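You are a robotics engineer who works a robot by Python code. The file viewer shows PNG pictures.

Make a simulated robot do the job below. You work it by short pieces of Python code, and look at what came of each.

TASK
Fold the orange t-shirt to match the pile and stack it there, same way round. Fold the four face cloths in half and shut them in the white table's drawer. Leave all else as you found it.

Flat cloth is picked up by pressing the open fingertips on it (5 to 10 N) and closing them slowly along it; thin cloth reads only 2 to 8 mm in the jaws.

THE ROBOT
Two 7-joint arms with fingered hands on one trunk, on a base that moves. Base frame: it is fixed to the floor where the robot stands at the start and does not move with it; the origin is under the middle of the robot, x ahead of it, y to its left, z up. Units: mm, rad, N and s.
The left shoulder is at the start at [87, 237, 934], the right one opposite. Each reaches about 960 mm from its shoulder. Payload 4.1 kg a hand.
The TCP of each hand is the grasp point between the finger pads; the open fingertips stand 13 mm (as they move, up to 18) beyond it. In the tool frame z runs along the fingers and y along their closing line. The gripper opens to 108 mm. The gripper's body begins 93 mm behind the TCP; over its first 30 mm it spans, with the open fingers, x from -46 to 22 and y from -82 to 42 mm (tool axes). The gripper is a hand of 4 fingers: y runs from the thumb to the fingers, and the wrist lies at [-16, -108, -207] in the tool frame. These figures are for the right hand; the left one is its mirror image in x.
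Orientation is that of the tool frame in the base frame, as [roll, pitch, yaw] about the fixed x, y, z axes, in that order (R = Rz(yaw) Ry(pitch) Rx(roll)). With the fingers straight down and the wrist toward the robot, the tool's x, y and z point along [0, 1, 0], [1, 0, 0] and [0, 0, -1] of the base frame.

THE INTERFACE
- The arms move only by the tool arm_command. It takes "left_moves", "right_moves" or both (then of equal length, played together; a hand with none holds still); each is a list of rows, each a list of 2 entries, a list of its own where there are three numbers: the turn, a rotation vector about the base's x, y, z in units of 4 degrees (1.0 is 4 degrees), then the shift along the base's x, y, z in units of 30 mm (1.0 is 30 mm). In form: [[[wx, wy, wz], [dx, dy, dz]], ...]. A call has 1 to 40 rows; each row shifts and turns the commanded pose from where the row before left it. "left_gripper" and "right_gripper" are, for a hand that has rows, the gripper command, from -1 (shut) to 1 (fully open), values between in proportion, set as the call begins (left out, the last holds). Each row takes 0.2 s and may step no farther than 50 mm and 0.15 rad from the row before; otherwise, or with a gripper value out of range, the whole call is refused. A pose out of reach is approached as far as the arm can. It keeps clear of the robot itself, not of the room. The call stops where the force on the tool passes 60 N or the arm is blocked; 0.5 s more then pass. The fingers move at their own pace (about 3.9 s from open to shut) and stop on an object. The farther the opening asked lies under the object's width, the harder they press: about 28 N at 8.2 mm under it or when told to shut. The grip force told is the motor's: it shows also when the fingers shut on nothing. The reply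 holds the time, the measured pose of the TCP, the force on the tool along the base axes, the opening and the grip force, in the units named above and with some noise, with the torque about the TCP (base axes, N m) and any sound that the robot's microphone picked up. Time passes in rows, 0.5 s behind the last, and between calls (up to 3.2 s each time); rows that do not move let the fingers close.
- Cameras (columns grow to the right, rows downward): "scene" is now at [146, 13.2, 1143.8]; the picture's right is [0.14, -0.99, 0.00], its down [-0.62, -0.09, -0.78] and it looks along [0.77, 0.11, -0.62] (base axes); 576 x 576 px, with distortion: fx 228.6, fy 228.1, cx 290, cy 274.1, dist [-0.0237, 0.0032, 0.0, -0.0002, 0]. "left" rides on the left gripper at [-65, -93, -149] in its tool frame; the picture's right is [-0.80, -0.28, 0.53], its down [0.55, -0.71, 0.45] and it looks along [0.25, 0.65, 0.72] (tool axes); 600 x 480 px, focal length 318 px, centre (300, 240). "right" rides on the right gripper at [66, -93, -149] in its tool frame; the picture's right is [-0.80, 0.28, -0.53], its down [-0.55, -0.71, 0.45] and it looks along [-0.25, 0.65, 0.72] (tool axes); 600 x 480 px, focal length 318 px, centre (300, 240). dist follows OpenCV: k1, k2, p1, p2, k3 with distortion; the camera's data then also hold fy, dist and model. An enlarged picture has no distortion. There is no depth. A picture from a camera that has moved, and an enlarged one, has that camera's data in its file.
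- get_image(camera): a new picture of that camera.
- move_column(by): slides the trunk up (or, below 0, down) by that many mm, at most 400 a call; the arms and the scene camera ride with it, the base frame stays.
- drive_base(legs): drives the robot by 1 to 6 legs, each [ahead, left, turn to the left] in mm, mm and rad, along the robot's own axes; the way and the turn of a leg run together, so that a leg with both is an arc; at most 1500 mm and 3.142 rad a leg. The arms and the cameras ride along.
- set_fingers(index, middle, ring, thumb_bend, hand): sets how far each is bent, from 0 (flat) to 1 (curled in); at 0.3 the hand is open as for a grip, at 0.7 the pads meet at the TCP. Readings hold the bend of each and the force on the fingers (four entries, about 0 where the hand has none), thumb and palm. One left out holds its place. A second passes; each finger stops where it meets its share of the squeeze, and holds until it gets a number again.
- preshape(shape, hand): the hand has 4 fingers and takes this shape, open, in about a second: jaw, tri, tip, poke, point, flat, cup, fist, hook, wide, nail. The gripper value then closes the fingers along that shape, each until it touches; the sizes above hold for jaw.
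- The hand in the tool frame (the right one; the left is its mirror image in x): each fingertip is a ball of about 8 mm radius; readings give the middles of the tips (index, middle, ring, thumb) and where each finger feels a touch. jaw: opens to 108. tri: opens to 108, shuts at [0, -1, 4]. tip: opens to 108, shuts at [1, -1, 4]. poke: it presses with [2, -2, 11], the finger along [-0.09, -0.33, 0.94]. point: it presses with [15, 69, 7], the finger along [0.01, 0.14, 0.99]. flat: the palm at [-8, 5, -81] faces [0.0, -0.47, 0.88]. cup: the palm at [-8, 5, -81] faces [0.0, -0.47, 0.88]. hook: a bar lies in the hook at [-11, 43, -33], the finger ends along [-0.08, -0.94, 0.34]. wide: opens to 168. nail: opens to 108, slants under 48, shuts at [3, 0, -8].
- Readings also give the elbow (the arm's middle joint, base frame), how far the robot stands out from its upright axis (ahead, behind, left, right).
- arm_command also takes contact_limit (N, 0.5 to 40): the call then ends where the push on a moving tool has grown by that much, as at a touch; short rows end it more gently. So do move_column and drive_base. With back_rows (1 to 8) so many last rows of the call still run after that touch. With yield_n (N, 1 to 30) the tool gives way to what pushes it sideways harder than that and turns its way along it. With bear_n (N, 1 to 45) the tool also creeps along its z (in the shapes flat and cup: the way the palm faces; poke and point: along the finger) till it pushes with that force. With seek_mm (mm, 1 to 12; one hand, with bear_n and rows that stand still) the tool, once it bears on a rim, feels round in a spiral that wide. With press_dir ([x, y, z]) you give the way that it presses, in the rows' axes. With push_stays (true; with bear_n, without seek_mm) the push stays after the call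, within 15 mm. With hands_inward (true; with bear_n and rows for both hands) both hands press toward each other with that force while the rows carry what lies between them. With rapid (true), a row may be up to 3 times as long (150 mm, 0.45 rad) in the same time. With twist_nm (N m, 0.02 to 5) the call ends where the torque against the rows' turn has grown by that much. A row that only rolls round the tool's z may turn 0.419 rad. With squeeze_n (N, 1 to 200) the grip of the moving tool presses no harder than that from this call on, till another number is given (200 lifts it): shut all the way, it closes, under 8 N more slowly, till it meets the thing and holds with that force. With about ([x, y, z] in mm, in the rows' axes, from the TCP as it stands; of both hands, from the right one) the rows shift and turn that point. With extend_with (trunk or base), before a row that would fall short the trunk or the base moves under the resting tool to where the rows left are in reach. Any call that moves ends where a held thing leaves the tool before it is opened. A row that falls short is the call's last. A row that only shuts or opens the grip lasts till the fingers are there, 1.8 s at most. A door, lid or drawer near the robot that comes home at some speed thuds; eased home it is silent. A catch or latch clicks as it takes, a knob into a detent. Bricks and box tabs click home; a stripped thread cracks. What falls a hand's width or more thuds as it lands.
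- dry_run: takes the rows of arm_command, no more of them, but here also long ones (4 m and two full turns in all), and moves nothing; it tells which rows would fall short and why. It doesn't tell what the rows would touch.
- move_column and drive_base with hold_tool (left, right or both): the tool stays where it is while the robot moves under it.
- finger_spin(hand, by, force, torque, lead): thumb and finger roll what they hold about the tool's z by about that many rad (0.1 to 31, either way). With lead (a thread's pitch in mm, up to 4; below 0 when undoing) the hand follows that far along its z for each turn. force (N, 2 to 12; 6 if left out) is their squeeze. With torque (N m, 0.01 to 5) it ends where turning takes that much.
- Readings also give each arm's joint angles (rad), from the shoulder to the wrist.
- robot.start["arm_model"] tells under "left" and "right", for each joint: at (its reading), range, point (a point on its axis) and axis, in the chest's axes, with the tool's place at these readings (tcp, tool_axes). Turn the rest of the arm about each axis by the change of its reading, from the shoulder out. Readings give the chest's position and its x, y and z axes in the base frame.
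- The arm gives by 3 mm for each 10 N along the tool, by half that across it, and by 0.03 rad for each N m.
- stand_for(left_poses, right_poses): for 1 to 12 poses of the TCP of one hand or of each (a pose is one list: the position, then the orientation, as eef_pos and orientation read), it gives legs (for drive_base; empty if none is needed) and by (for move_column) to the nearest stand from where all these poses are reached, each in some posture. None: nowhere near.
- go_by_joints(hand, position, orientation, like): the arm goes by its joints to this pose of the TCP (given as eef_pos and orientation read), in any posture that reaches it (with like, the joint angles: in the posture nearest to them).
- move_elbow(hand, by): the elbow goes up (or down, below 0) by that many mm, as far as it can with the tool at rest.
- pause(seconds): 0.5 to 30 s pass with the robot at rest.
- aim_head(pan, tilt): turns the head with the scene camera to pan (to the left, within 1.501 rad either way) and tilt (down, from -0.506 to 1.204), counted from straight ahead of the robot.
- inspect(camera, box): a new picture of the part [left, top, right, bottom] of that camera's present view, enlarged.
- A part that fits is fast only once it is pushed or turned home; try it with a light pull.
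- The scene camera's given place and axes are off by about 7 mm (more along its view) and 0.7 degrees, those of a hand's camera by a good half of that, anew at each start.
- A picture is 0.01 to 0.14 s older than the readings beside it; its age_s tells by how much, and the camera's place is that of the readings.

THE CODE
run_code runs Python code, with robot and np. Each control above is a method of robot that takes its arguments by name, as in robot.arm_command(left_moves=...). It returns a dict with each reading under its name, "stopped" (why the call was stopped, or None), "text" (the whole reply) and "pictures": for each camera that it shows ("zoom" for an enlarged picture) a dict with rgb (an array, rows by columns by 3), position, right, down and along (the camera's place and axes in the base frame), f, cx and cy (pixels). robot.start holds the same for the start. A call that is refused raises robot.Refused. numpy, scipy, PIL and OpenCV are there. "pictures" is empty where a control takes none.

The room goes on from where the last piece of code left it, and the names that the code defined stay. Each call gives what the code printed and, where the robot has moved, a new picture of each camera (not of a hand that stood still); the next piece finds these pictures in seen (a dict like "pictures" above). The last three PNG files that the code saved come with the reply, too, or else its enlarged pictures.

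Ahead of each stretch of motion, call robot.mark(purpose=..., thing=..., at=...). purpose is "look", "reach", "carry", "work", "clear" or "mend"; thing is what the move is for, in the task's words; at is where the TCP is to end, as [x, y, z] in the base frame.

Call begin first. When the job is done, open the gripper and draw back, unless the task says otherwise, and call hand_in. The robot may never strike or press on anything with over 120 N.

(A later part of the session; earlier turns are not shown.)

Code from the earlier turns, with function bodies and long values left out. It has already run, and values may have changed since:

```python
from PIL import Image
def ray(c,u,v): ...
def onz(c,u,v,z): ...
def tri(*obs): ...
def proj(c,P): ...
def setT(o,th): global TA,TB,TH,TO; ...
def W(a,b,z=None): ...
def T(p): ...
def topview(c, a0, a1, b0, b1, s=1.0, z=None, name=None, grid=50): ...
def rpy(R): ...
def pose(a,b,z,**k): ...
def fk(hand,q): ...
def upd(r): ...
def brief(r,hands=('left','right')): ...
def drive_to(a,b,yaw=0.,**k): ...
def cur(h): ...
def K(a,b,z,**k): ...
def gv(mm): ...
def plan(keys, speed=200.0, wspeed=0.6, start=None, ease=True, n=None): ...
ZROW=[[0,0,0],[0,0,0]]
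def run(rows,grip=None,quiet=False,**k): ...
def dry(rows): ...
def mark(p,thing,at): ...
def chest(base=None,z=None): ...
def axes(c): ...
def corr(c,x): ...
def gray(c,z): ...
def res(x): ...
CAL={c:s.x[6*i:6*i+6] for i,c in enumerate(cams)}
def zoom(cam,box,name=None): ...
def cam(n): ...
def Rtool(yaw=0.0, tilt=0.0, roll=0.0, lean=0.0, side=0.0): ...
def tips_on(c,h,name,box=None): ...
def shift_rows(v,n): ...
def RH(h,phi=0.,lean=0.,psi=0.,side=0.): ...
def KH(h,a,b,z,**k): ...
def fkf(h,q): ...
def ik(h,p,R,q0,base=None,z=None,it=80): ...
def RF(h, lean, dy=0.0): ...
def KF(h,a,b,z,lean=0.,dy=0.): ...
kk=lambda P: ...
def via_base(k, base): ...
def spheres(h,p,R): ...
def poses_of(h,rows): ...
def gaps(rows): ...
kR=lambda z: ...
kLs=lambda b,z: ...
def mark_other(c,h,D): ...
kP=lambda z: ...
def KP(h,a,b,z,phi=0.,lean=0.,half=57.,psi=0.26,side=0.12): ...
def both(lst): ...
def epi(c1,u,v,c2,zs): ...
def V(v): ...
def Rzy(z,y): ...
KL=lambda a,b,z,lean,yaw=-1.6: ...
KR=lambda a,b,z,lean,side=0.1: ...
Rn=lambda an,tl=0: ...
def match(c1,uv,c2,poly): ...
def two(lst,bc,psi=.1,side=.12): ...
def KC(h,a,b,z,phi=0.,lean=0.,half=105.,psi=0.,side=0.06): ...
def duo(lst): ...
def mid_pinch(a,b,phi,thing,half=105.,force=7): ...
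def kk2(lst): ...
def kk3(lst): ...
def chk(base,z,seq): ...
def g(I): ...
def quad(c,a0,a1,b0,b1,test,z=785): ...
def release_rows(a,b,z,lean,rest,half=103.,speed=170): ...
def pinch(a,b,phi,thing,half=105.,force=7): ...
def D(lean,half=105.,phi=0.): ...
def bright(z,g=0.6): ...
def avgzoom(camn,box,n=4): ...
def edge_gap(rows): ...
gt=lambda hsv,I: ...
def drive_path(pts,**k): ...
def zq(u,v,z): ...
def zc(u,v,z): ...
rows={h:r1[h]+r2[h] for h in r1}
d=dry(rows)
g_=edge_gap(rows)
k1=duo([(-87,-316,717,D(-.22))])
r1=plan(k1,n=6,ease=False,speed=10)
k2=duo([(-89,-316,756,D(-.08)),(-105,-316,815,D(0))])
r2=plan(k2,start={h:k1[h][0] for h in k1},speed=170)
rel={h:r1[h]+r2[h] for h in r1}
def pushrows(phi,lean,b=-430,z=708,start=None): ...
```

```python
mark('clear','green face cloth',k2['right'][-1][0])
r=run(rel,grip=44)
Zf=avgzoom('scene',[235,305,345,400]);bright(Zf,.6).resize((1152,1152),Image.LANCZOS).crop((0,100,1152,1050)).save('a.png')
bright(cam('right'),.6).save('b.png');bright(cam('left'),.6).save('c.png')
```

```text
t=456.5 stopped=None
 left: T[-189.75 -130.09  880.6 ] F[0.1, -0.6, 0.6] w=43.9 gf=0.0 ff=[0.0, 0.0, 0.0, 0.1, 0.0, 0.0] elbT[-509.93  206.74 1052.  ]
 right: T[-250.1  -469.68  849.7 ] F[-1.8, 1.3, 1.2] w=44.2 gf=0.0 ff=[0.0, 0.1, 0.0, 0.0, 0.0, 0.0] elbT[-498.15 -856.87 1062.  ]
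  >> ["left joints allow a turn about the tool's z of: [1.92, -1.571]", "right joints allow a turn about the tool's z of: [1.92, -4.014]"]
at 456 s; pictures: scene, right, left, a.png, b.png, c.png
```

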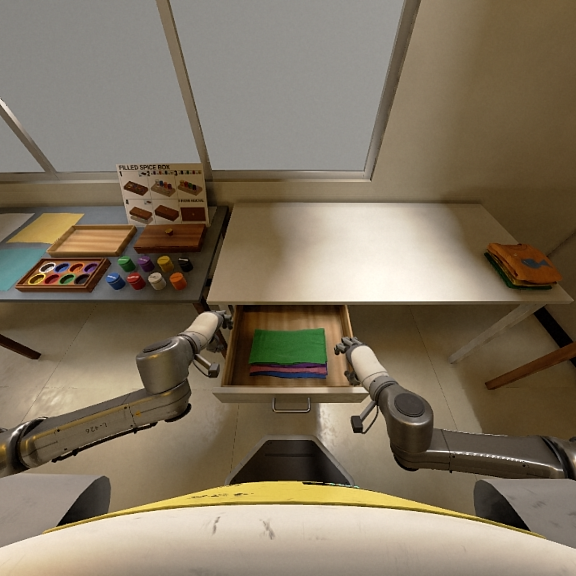

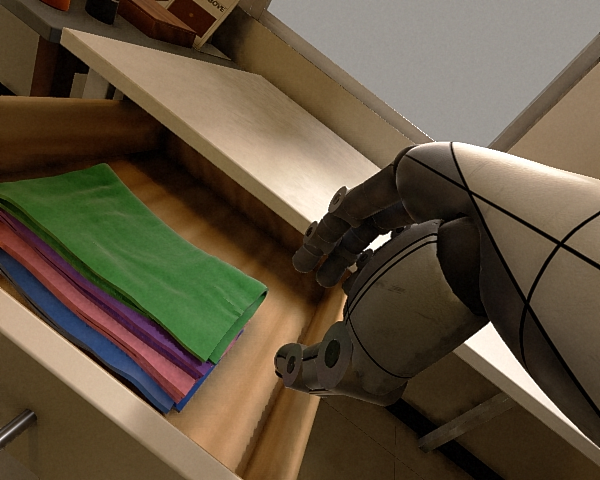

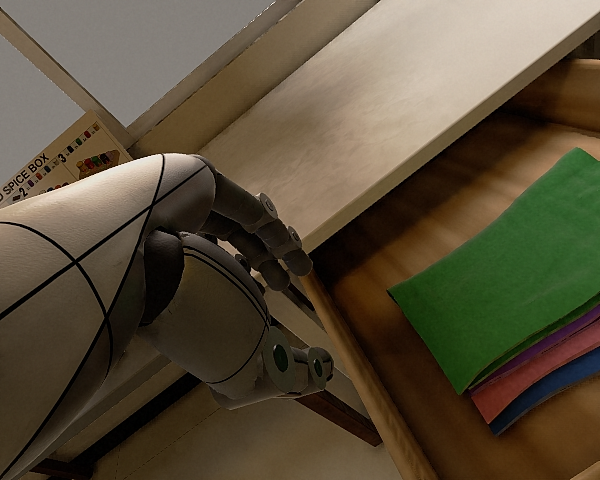

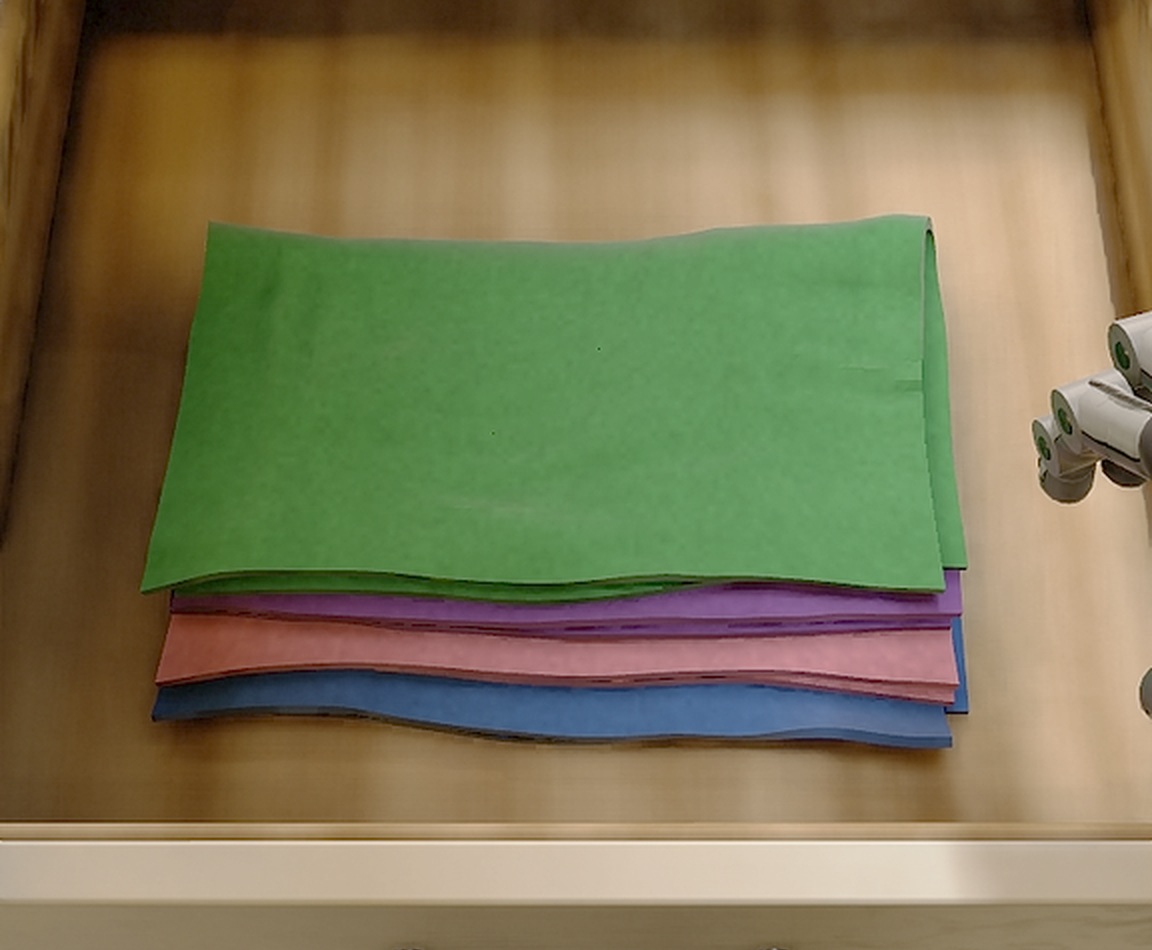

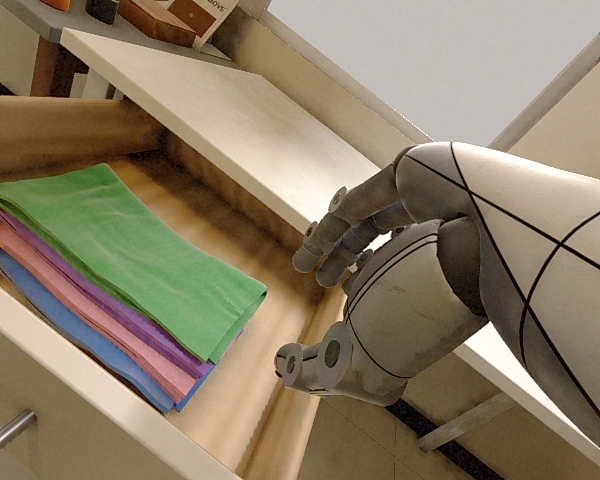

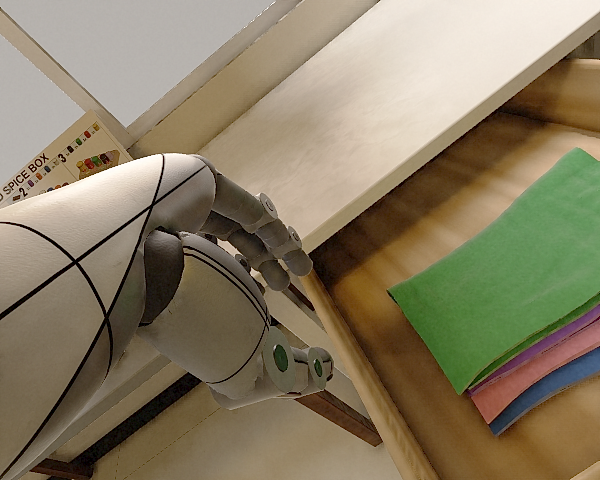

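```python
cl,cr=cam('left'),cam('right')
f=lambda u,v:(Zf,u/2,(v+100)/2)
for nm,obs in[('far L',[f(210,222),(cr,106,163),(cl,387,291)]),('far R',[f(928,216),(cr,265,286),(cl,581,148)]),('near R',[f(944,588),(cr,207,361)]),('near L',[f(141,590),(cl,460,394)])]:
    p,e=tri(*obs);print(nm,T(p),np.round(e,1))
print('panel top edges',T(onz(Zf,288,(842+100)/2,753)),T(onz(Zf,288,(903+100)/2,753)))
a,c=pushrows(.4,.9);dry({'right':a['right']+c['right']})
for p,R in poses_of('right',a['right']):
    S,rr=spheres('right',p,R);t=np.array([T(s) for s in S])
    da=np.maximum(np.maximum(t[:,0]-(-283),-312-t[:,0]),0);dz=np.maximum(t[:,2]-753,0)
    print(T(p).round(),round((np.hypot(da,dz)-rr).min()))
```

```text
far L [ -71.88 -183.06  697.89] [1.8 0.8 1.7]
far R [ -71.93 -446.2   703.64] [2.9 1.9 3.4]
near R [-197.92 -444.92  688.94] [1.9 1.9]
near L [-202.48 -174.61  693.23] [0.1 0.1]
panel top edges [-294.6 -319.5  753. ] [-310.62 -319.56  753.  ]
DRY: every row is in reach
right fingertips at the last pose, as now bent (base frame): [[657.0, -7.0, 728.0], [672.0, -20.0, 729.0], [683.0, -34.0, 730.0], [640.0, -42.0, 682.0]]
[-263. -469.  847.] 78
[-287. -467.  840.] 69
[-314. -462.  827.] 57
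[-333. -457.  810.] 49
[-344. -453.  791.] 42
[-350. -444.  763.] 21
[-350. -435.  735.] 8
[-341. -431.  716.] -1
[-335. -430.  708.] -7
at 456 s; pictures: scene
```

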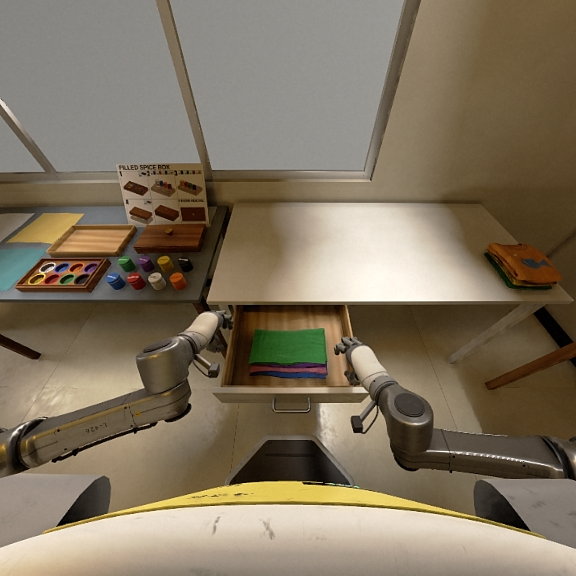

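```python
P=dict(lean=1.0,phi=.22,side=.06);bp=-432;zp=692
ks=[KH('right',-335,-458,812,lean=.7,phi=.25,side=.06),KH('right',-358,-440,745,lean=.95,phi=.22,side=.06),KH('right',-348,bp,700,**P),KH('right',-336,bp,zp,**P)]
a=plan({'right':ks},speed=130)
steps=[5,7,12,18,24,28,30,30,30,28,25,21,16,11,7]
print(sum(steps))
c={'right':[[[0,0,0],[float(x) for x in V([s,0,0])/30]] for s in steps]}
rows={'right':a['right']+c['right']}
d=dry({'right':rows['right']+shift_rows(V([36,0,0]),2)});gaps(rows)
for p,R in poses_of('right',a['right']):
    S,rr=spheres('right',p,R);t=np.array([T(s) for s in S])
    da=np.maximum(np.maximum(t[:,0]-(-283),-312-t[:,0]),0);dz=np.maximum(t[:,2]-753,0)
    print(T(p).round(),round((np.hypot(da,dz)-rr).min()),end=' | ')
if 'every row' in d['text']:
    mark('reach','drawer',ks[-1][0])
    r=run(a,grip=0,squeeze_n=15)
    if not r['stopped']:
        mark('work','drawer',W(-16,bp,zp))
        r=run(c)
```

```text
292
DRY: every row is in reach
right fingertips at the last pose, as now bent (base frame): [[663.0, -11.0, 714.0], [675.0, -25.0, 715.0], [683.0, -42.0, 716.0], [644.0, -38.0, 665.0]]
min gap 256 at 0 lowest body z 660 at 10
[-261. -469.  848.] 79 | [-282. -468.  844.] 73 | [-306. -465.  834.] 62 | [-325. -461.  821.] 54 | [-339. -456.  807.] 49 | [-350. -450.  786.] 43 | [-357. -443.  760.] 28 | [-357. -439.  736.] 20 | [-352. -434.  710.] 15 | [-344. -432.  696.] 8 | [-336. -432.  692.] -1 | t=459.2 stopped=None
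 right: T[-336.44 -431.01  692.3 ] F[-2.9, -0.1, 1.2] w=0.0 gf=3.5 ff=[0.0, 0.0, 0.1, 0.1, 0.1, 0.0] elbT[-569.96 -733.14  957.  ]
  >> ["right joints allow a turn about the tool's z of: [0.698, -1.745]"]
t=462.6 stopped=None
 right: T[ -47.93 -430.11  692.2 ] F[-11.6, -1.8, 2.5] w=0.0 gf=2.9 ff=[0.0, 5.3, 3.7, 0.0, 0.0, 0.0] elbT[-400.45 -676.05  967.  ]
  >> ["right joints allow a turn about the tool's z of: [0.524, -5.236]"]
at 463 s; pictures: scene, right
```

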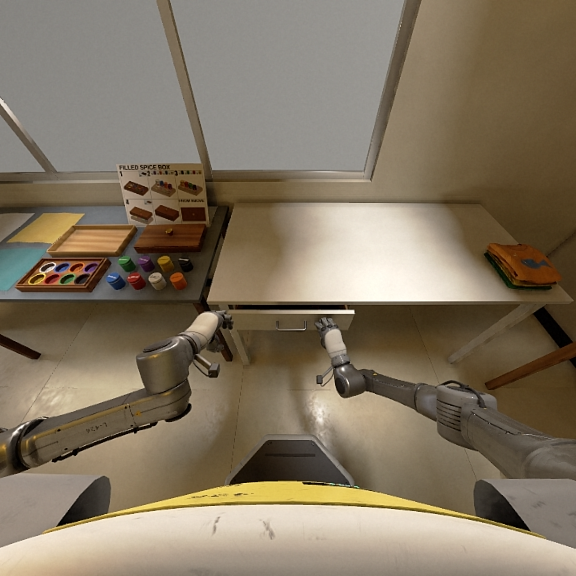

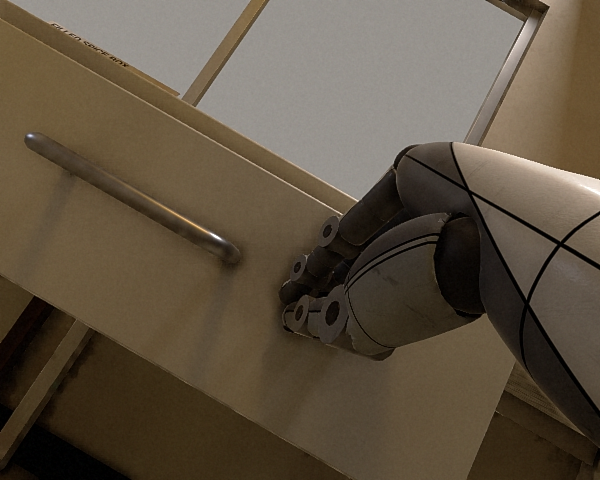

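```python
rows={'right':shift_rows(V([46,0,0]),12)};d=dry(rows)
r=run(rows,contact_limit=12)
print(r['text'][:600])
Zd=avgzoom('scene',[205,270,375,380],2);bright(Zd,.7).resize((1000,1000),Image.LANCZOS).save('a.png');bright(cam('left'),.6).save('b.png')
```

```text
DRY: every row is in reach
right fingertips at the last pose, as now bent (base frame): [[662.0, -14.0, 693.0], [671.0, -31.0, 691.0], [678.0, -48.0, 692.0], [661.0, -25.0, 684.0]]
t=465.3 stopped=None
 right: T[  -5.22 -429.66  692.9 ] F[-20.7, -4.2, 4.8] w=0.0 gf=3.2 ff=[0.1, 11.9, 5.3, 0.0, 0.0, 0.1] elbT[-372.22 -650.6   973.  ]
  >> ["right joints allow a turn about the tool's z of: [0.175, -5.236]", 'heard: thud']
time_s: 465.3
left_eef_pos: [372.3, 186.5, 880.9]
left_orientation: [2.937, 0.06, 1.784]
left_wrist_force: [0.0, -0.4, -0.8]
left_wrist_torque: [0.01, -0.2, 0.2]
left_grip_width: 43.9
left_grip_force: 0.0
left_shape: jaw
left_bend: [0.54, 0.53, 0.54, 0.54]
left_finger forces: [0.0, 0.0, 0.0, 0.0, 0.0, 0.1]
left_fingertips: [[-7.6, 29.4, 3.6], [10.2, 30.0, 4.7], [27.5, 30.3, -0.6], [3.4, -30.8, 3.0]]
left_joint angles: [0.089, 0.927, -1.011, 2.349, -0.253, -1.127, 1.264]
left_elbow: [-47.0, 382.0, 1052.0]
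right_eef_pos: [655.1, -25.4, 692.9]
right_orientation: [2.13, -0.031, 2.218]
right_wrist_
at 465 s; pictures: scene, right, a.png, b.png
```

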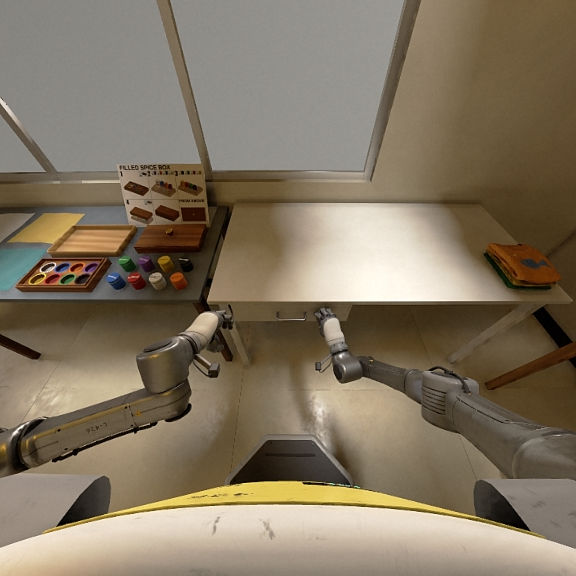

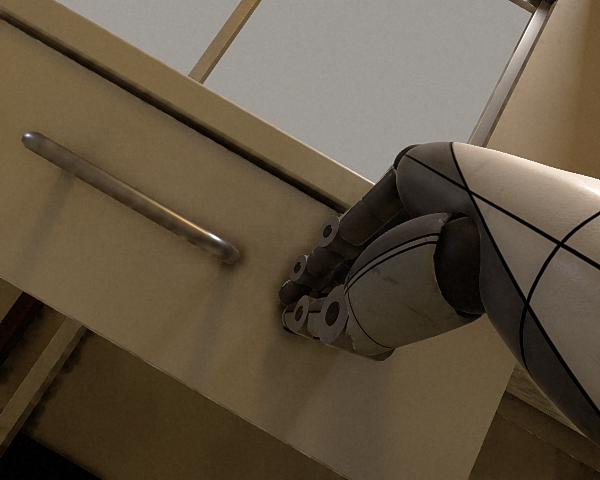

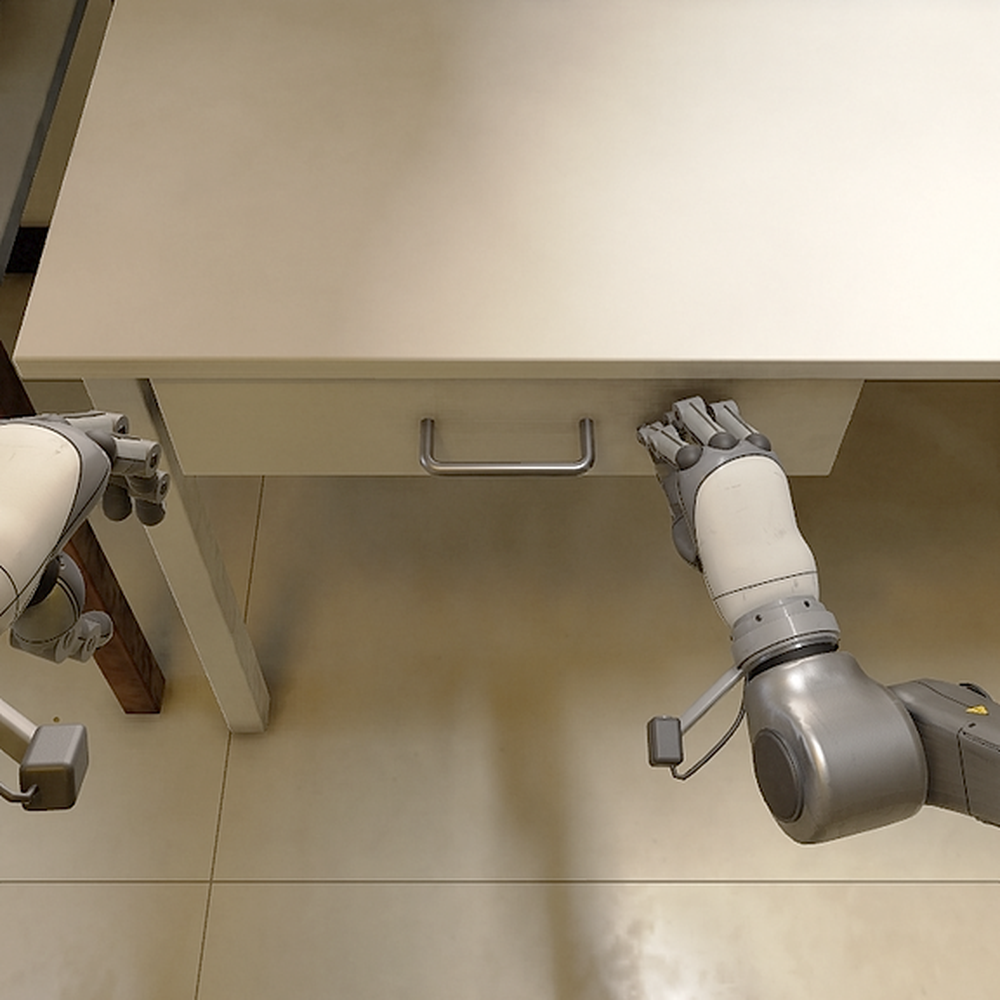

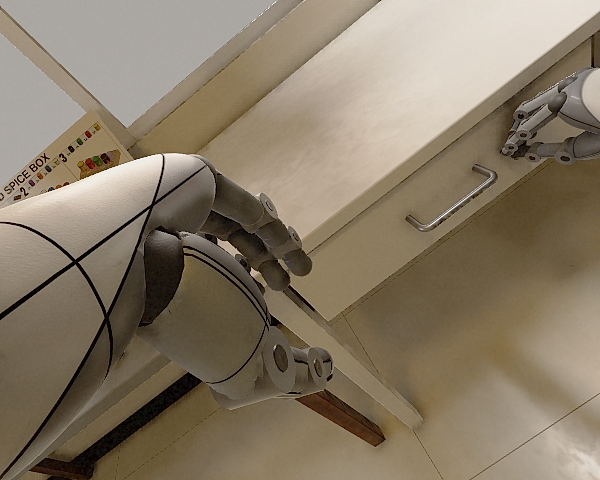

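```python
ks=[KH('right',-70,-436,705,**P),KH('right',-190,-500,800,lean=.7,phi=.22,side=.06)]
rows=plan({'right':ks},speed=130);d=dry(rows)
if 'every row' in d['text']:
    mark('clear','drawer',ks[-1][0])
    r=run(rows,grip=70)
Zd=avgzoom('scene',[205,270,375,380],2);bright(Zd,.7).resize((1152,1152),Image.LANCZOS).crop((0,300,1152,700)).save('a.png')
Zl=zoom('left',[380,140,530,260]);bright(Zl,.7).save('b.png')
Zsh=avgzoom('scene',[470,215,576,320],2);bright(Zsh,.65).save('c.png')
```

```text
DRY: every row is in reach
right fingertips at the last pose, as now bent (base frame): [[516.0, -147.0, 798.0], [523.0, -165.0, 797.0], [531.0, -181.0, 799.0], [513.0, -159.0, 792.0]]
t=468.1 stopped=None
 right: T[-183.16 -502.24  799.3 ] F[-1.2, 0.7, -0.4] w=69.7 gf=0.0 ff=[0.1, 0.1, 0.1, 0.1, 0.1, 0.1] elbT[-508.27 -844.31 1045.  ]
  >> ["right joints allow a turn about the tool's z of: [2.618, -5.411]"]
at 468 s; pictures: scene, right, a.png, b.png, c.png
```

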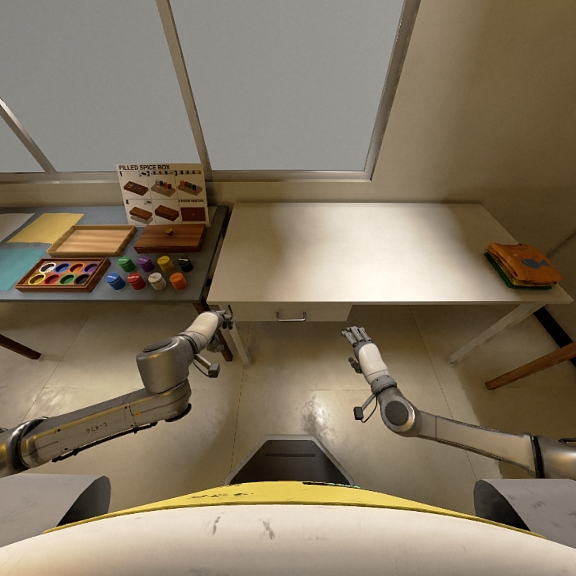

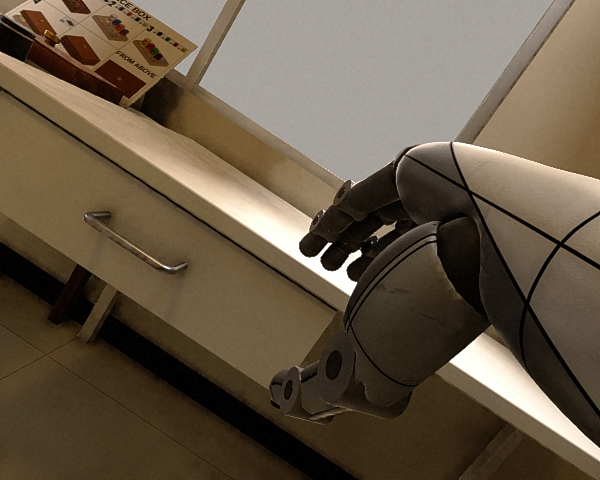

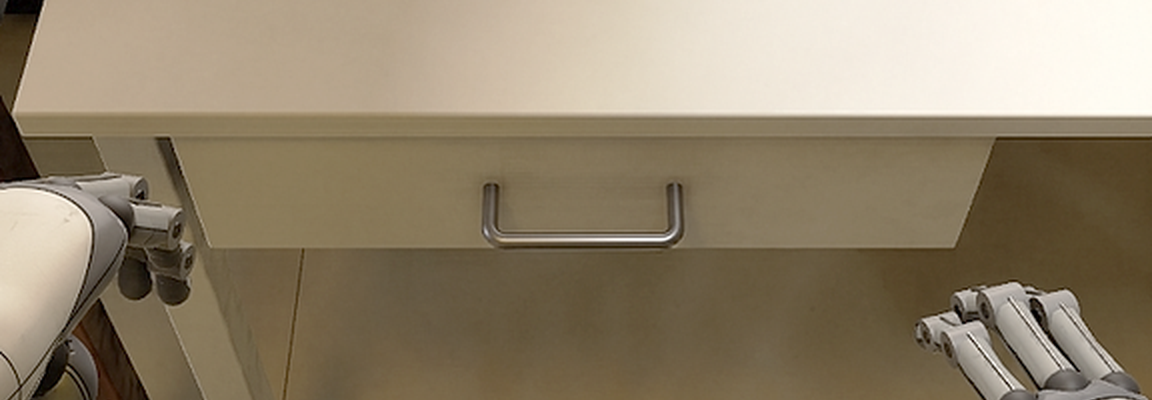

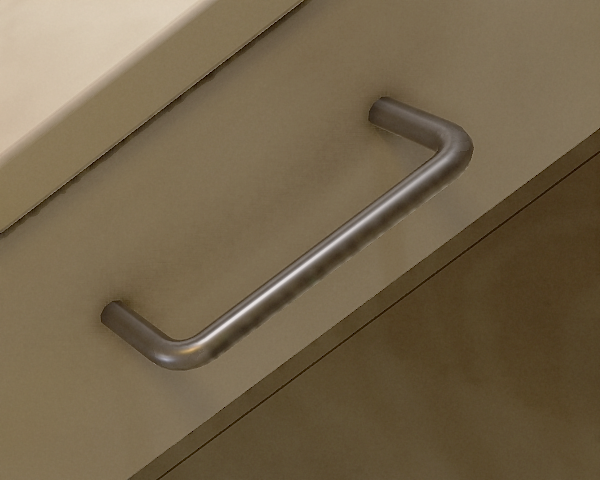

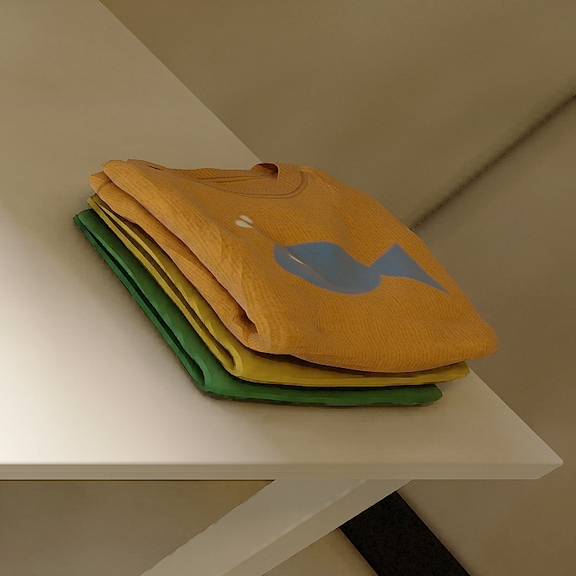

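```python
cr=cam('right')
for nm,obs in[('L foot',[(Zl,110,311),(Zd,491/2,(186+300)/2),(cr,108,215)]),('R foot',[(Zl,379,110),(Zd,674/2,(186+300)/2),(cr,185,265)]),('bar mid',[(Zl,322,258),(Zd,583/2,(240+300)/2)])]:
    p,e=tri(*obs);print(nm,T(p),np.round(e,1))
s0=corr(robot.start['pictures']['scene'],CAL['scene']);s1=cam('scene')
I=Image.new('RGB',(1000,1400));I.paste(topview(s0,-20,680,0,1000,1,z=790,grid=100),(0,0));I.paste(topview(s1,-20,680,0,1000,1,z=790,grid=100),(0,700));I.save('a.png')
Image.fromarray(s0['rgb']).resize((864,864),Image.LANCZOS).save('b.png')
```

```text
L foot [   5.23 -267.21  696.04] [0.6 0.6 0.2]
R foot [   6.47 -377.82  696.24] [1.5 0.8 1.9]
bar mid [ -29.25 -323.09  692.74] [0.3 0.3]
at 468 s; pictures: a.png, b.png
```

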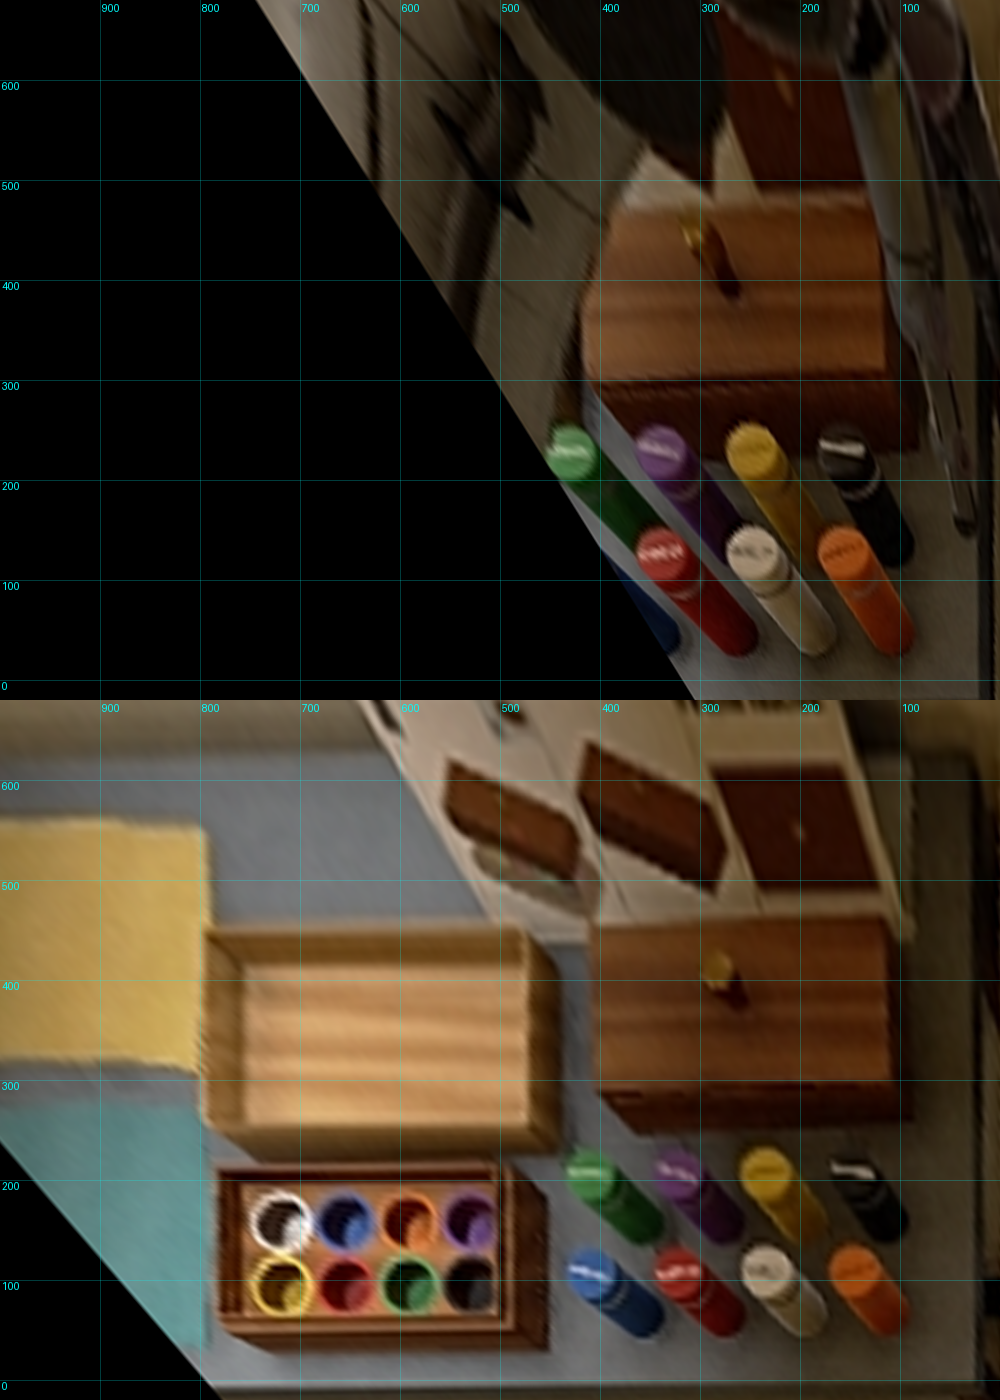

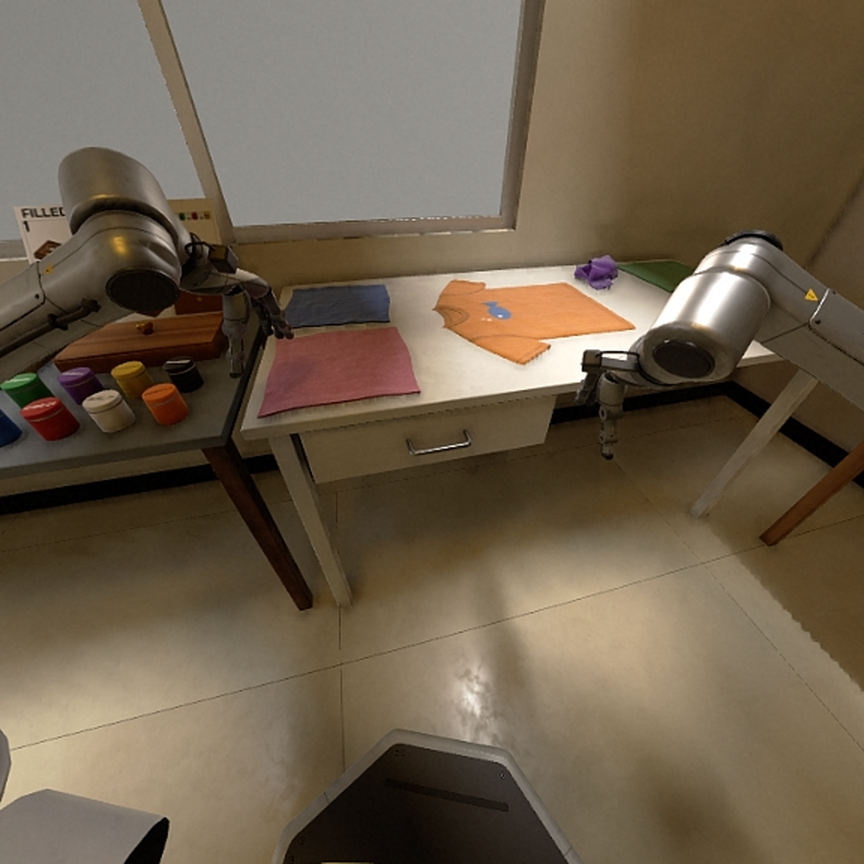

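Request:
hand_in()

```text
Handed in.
```

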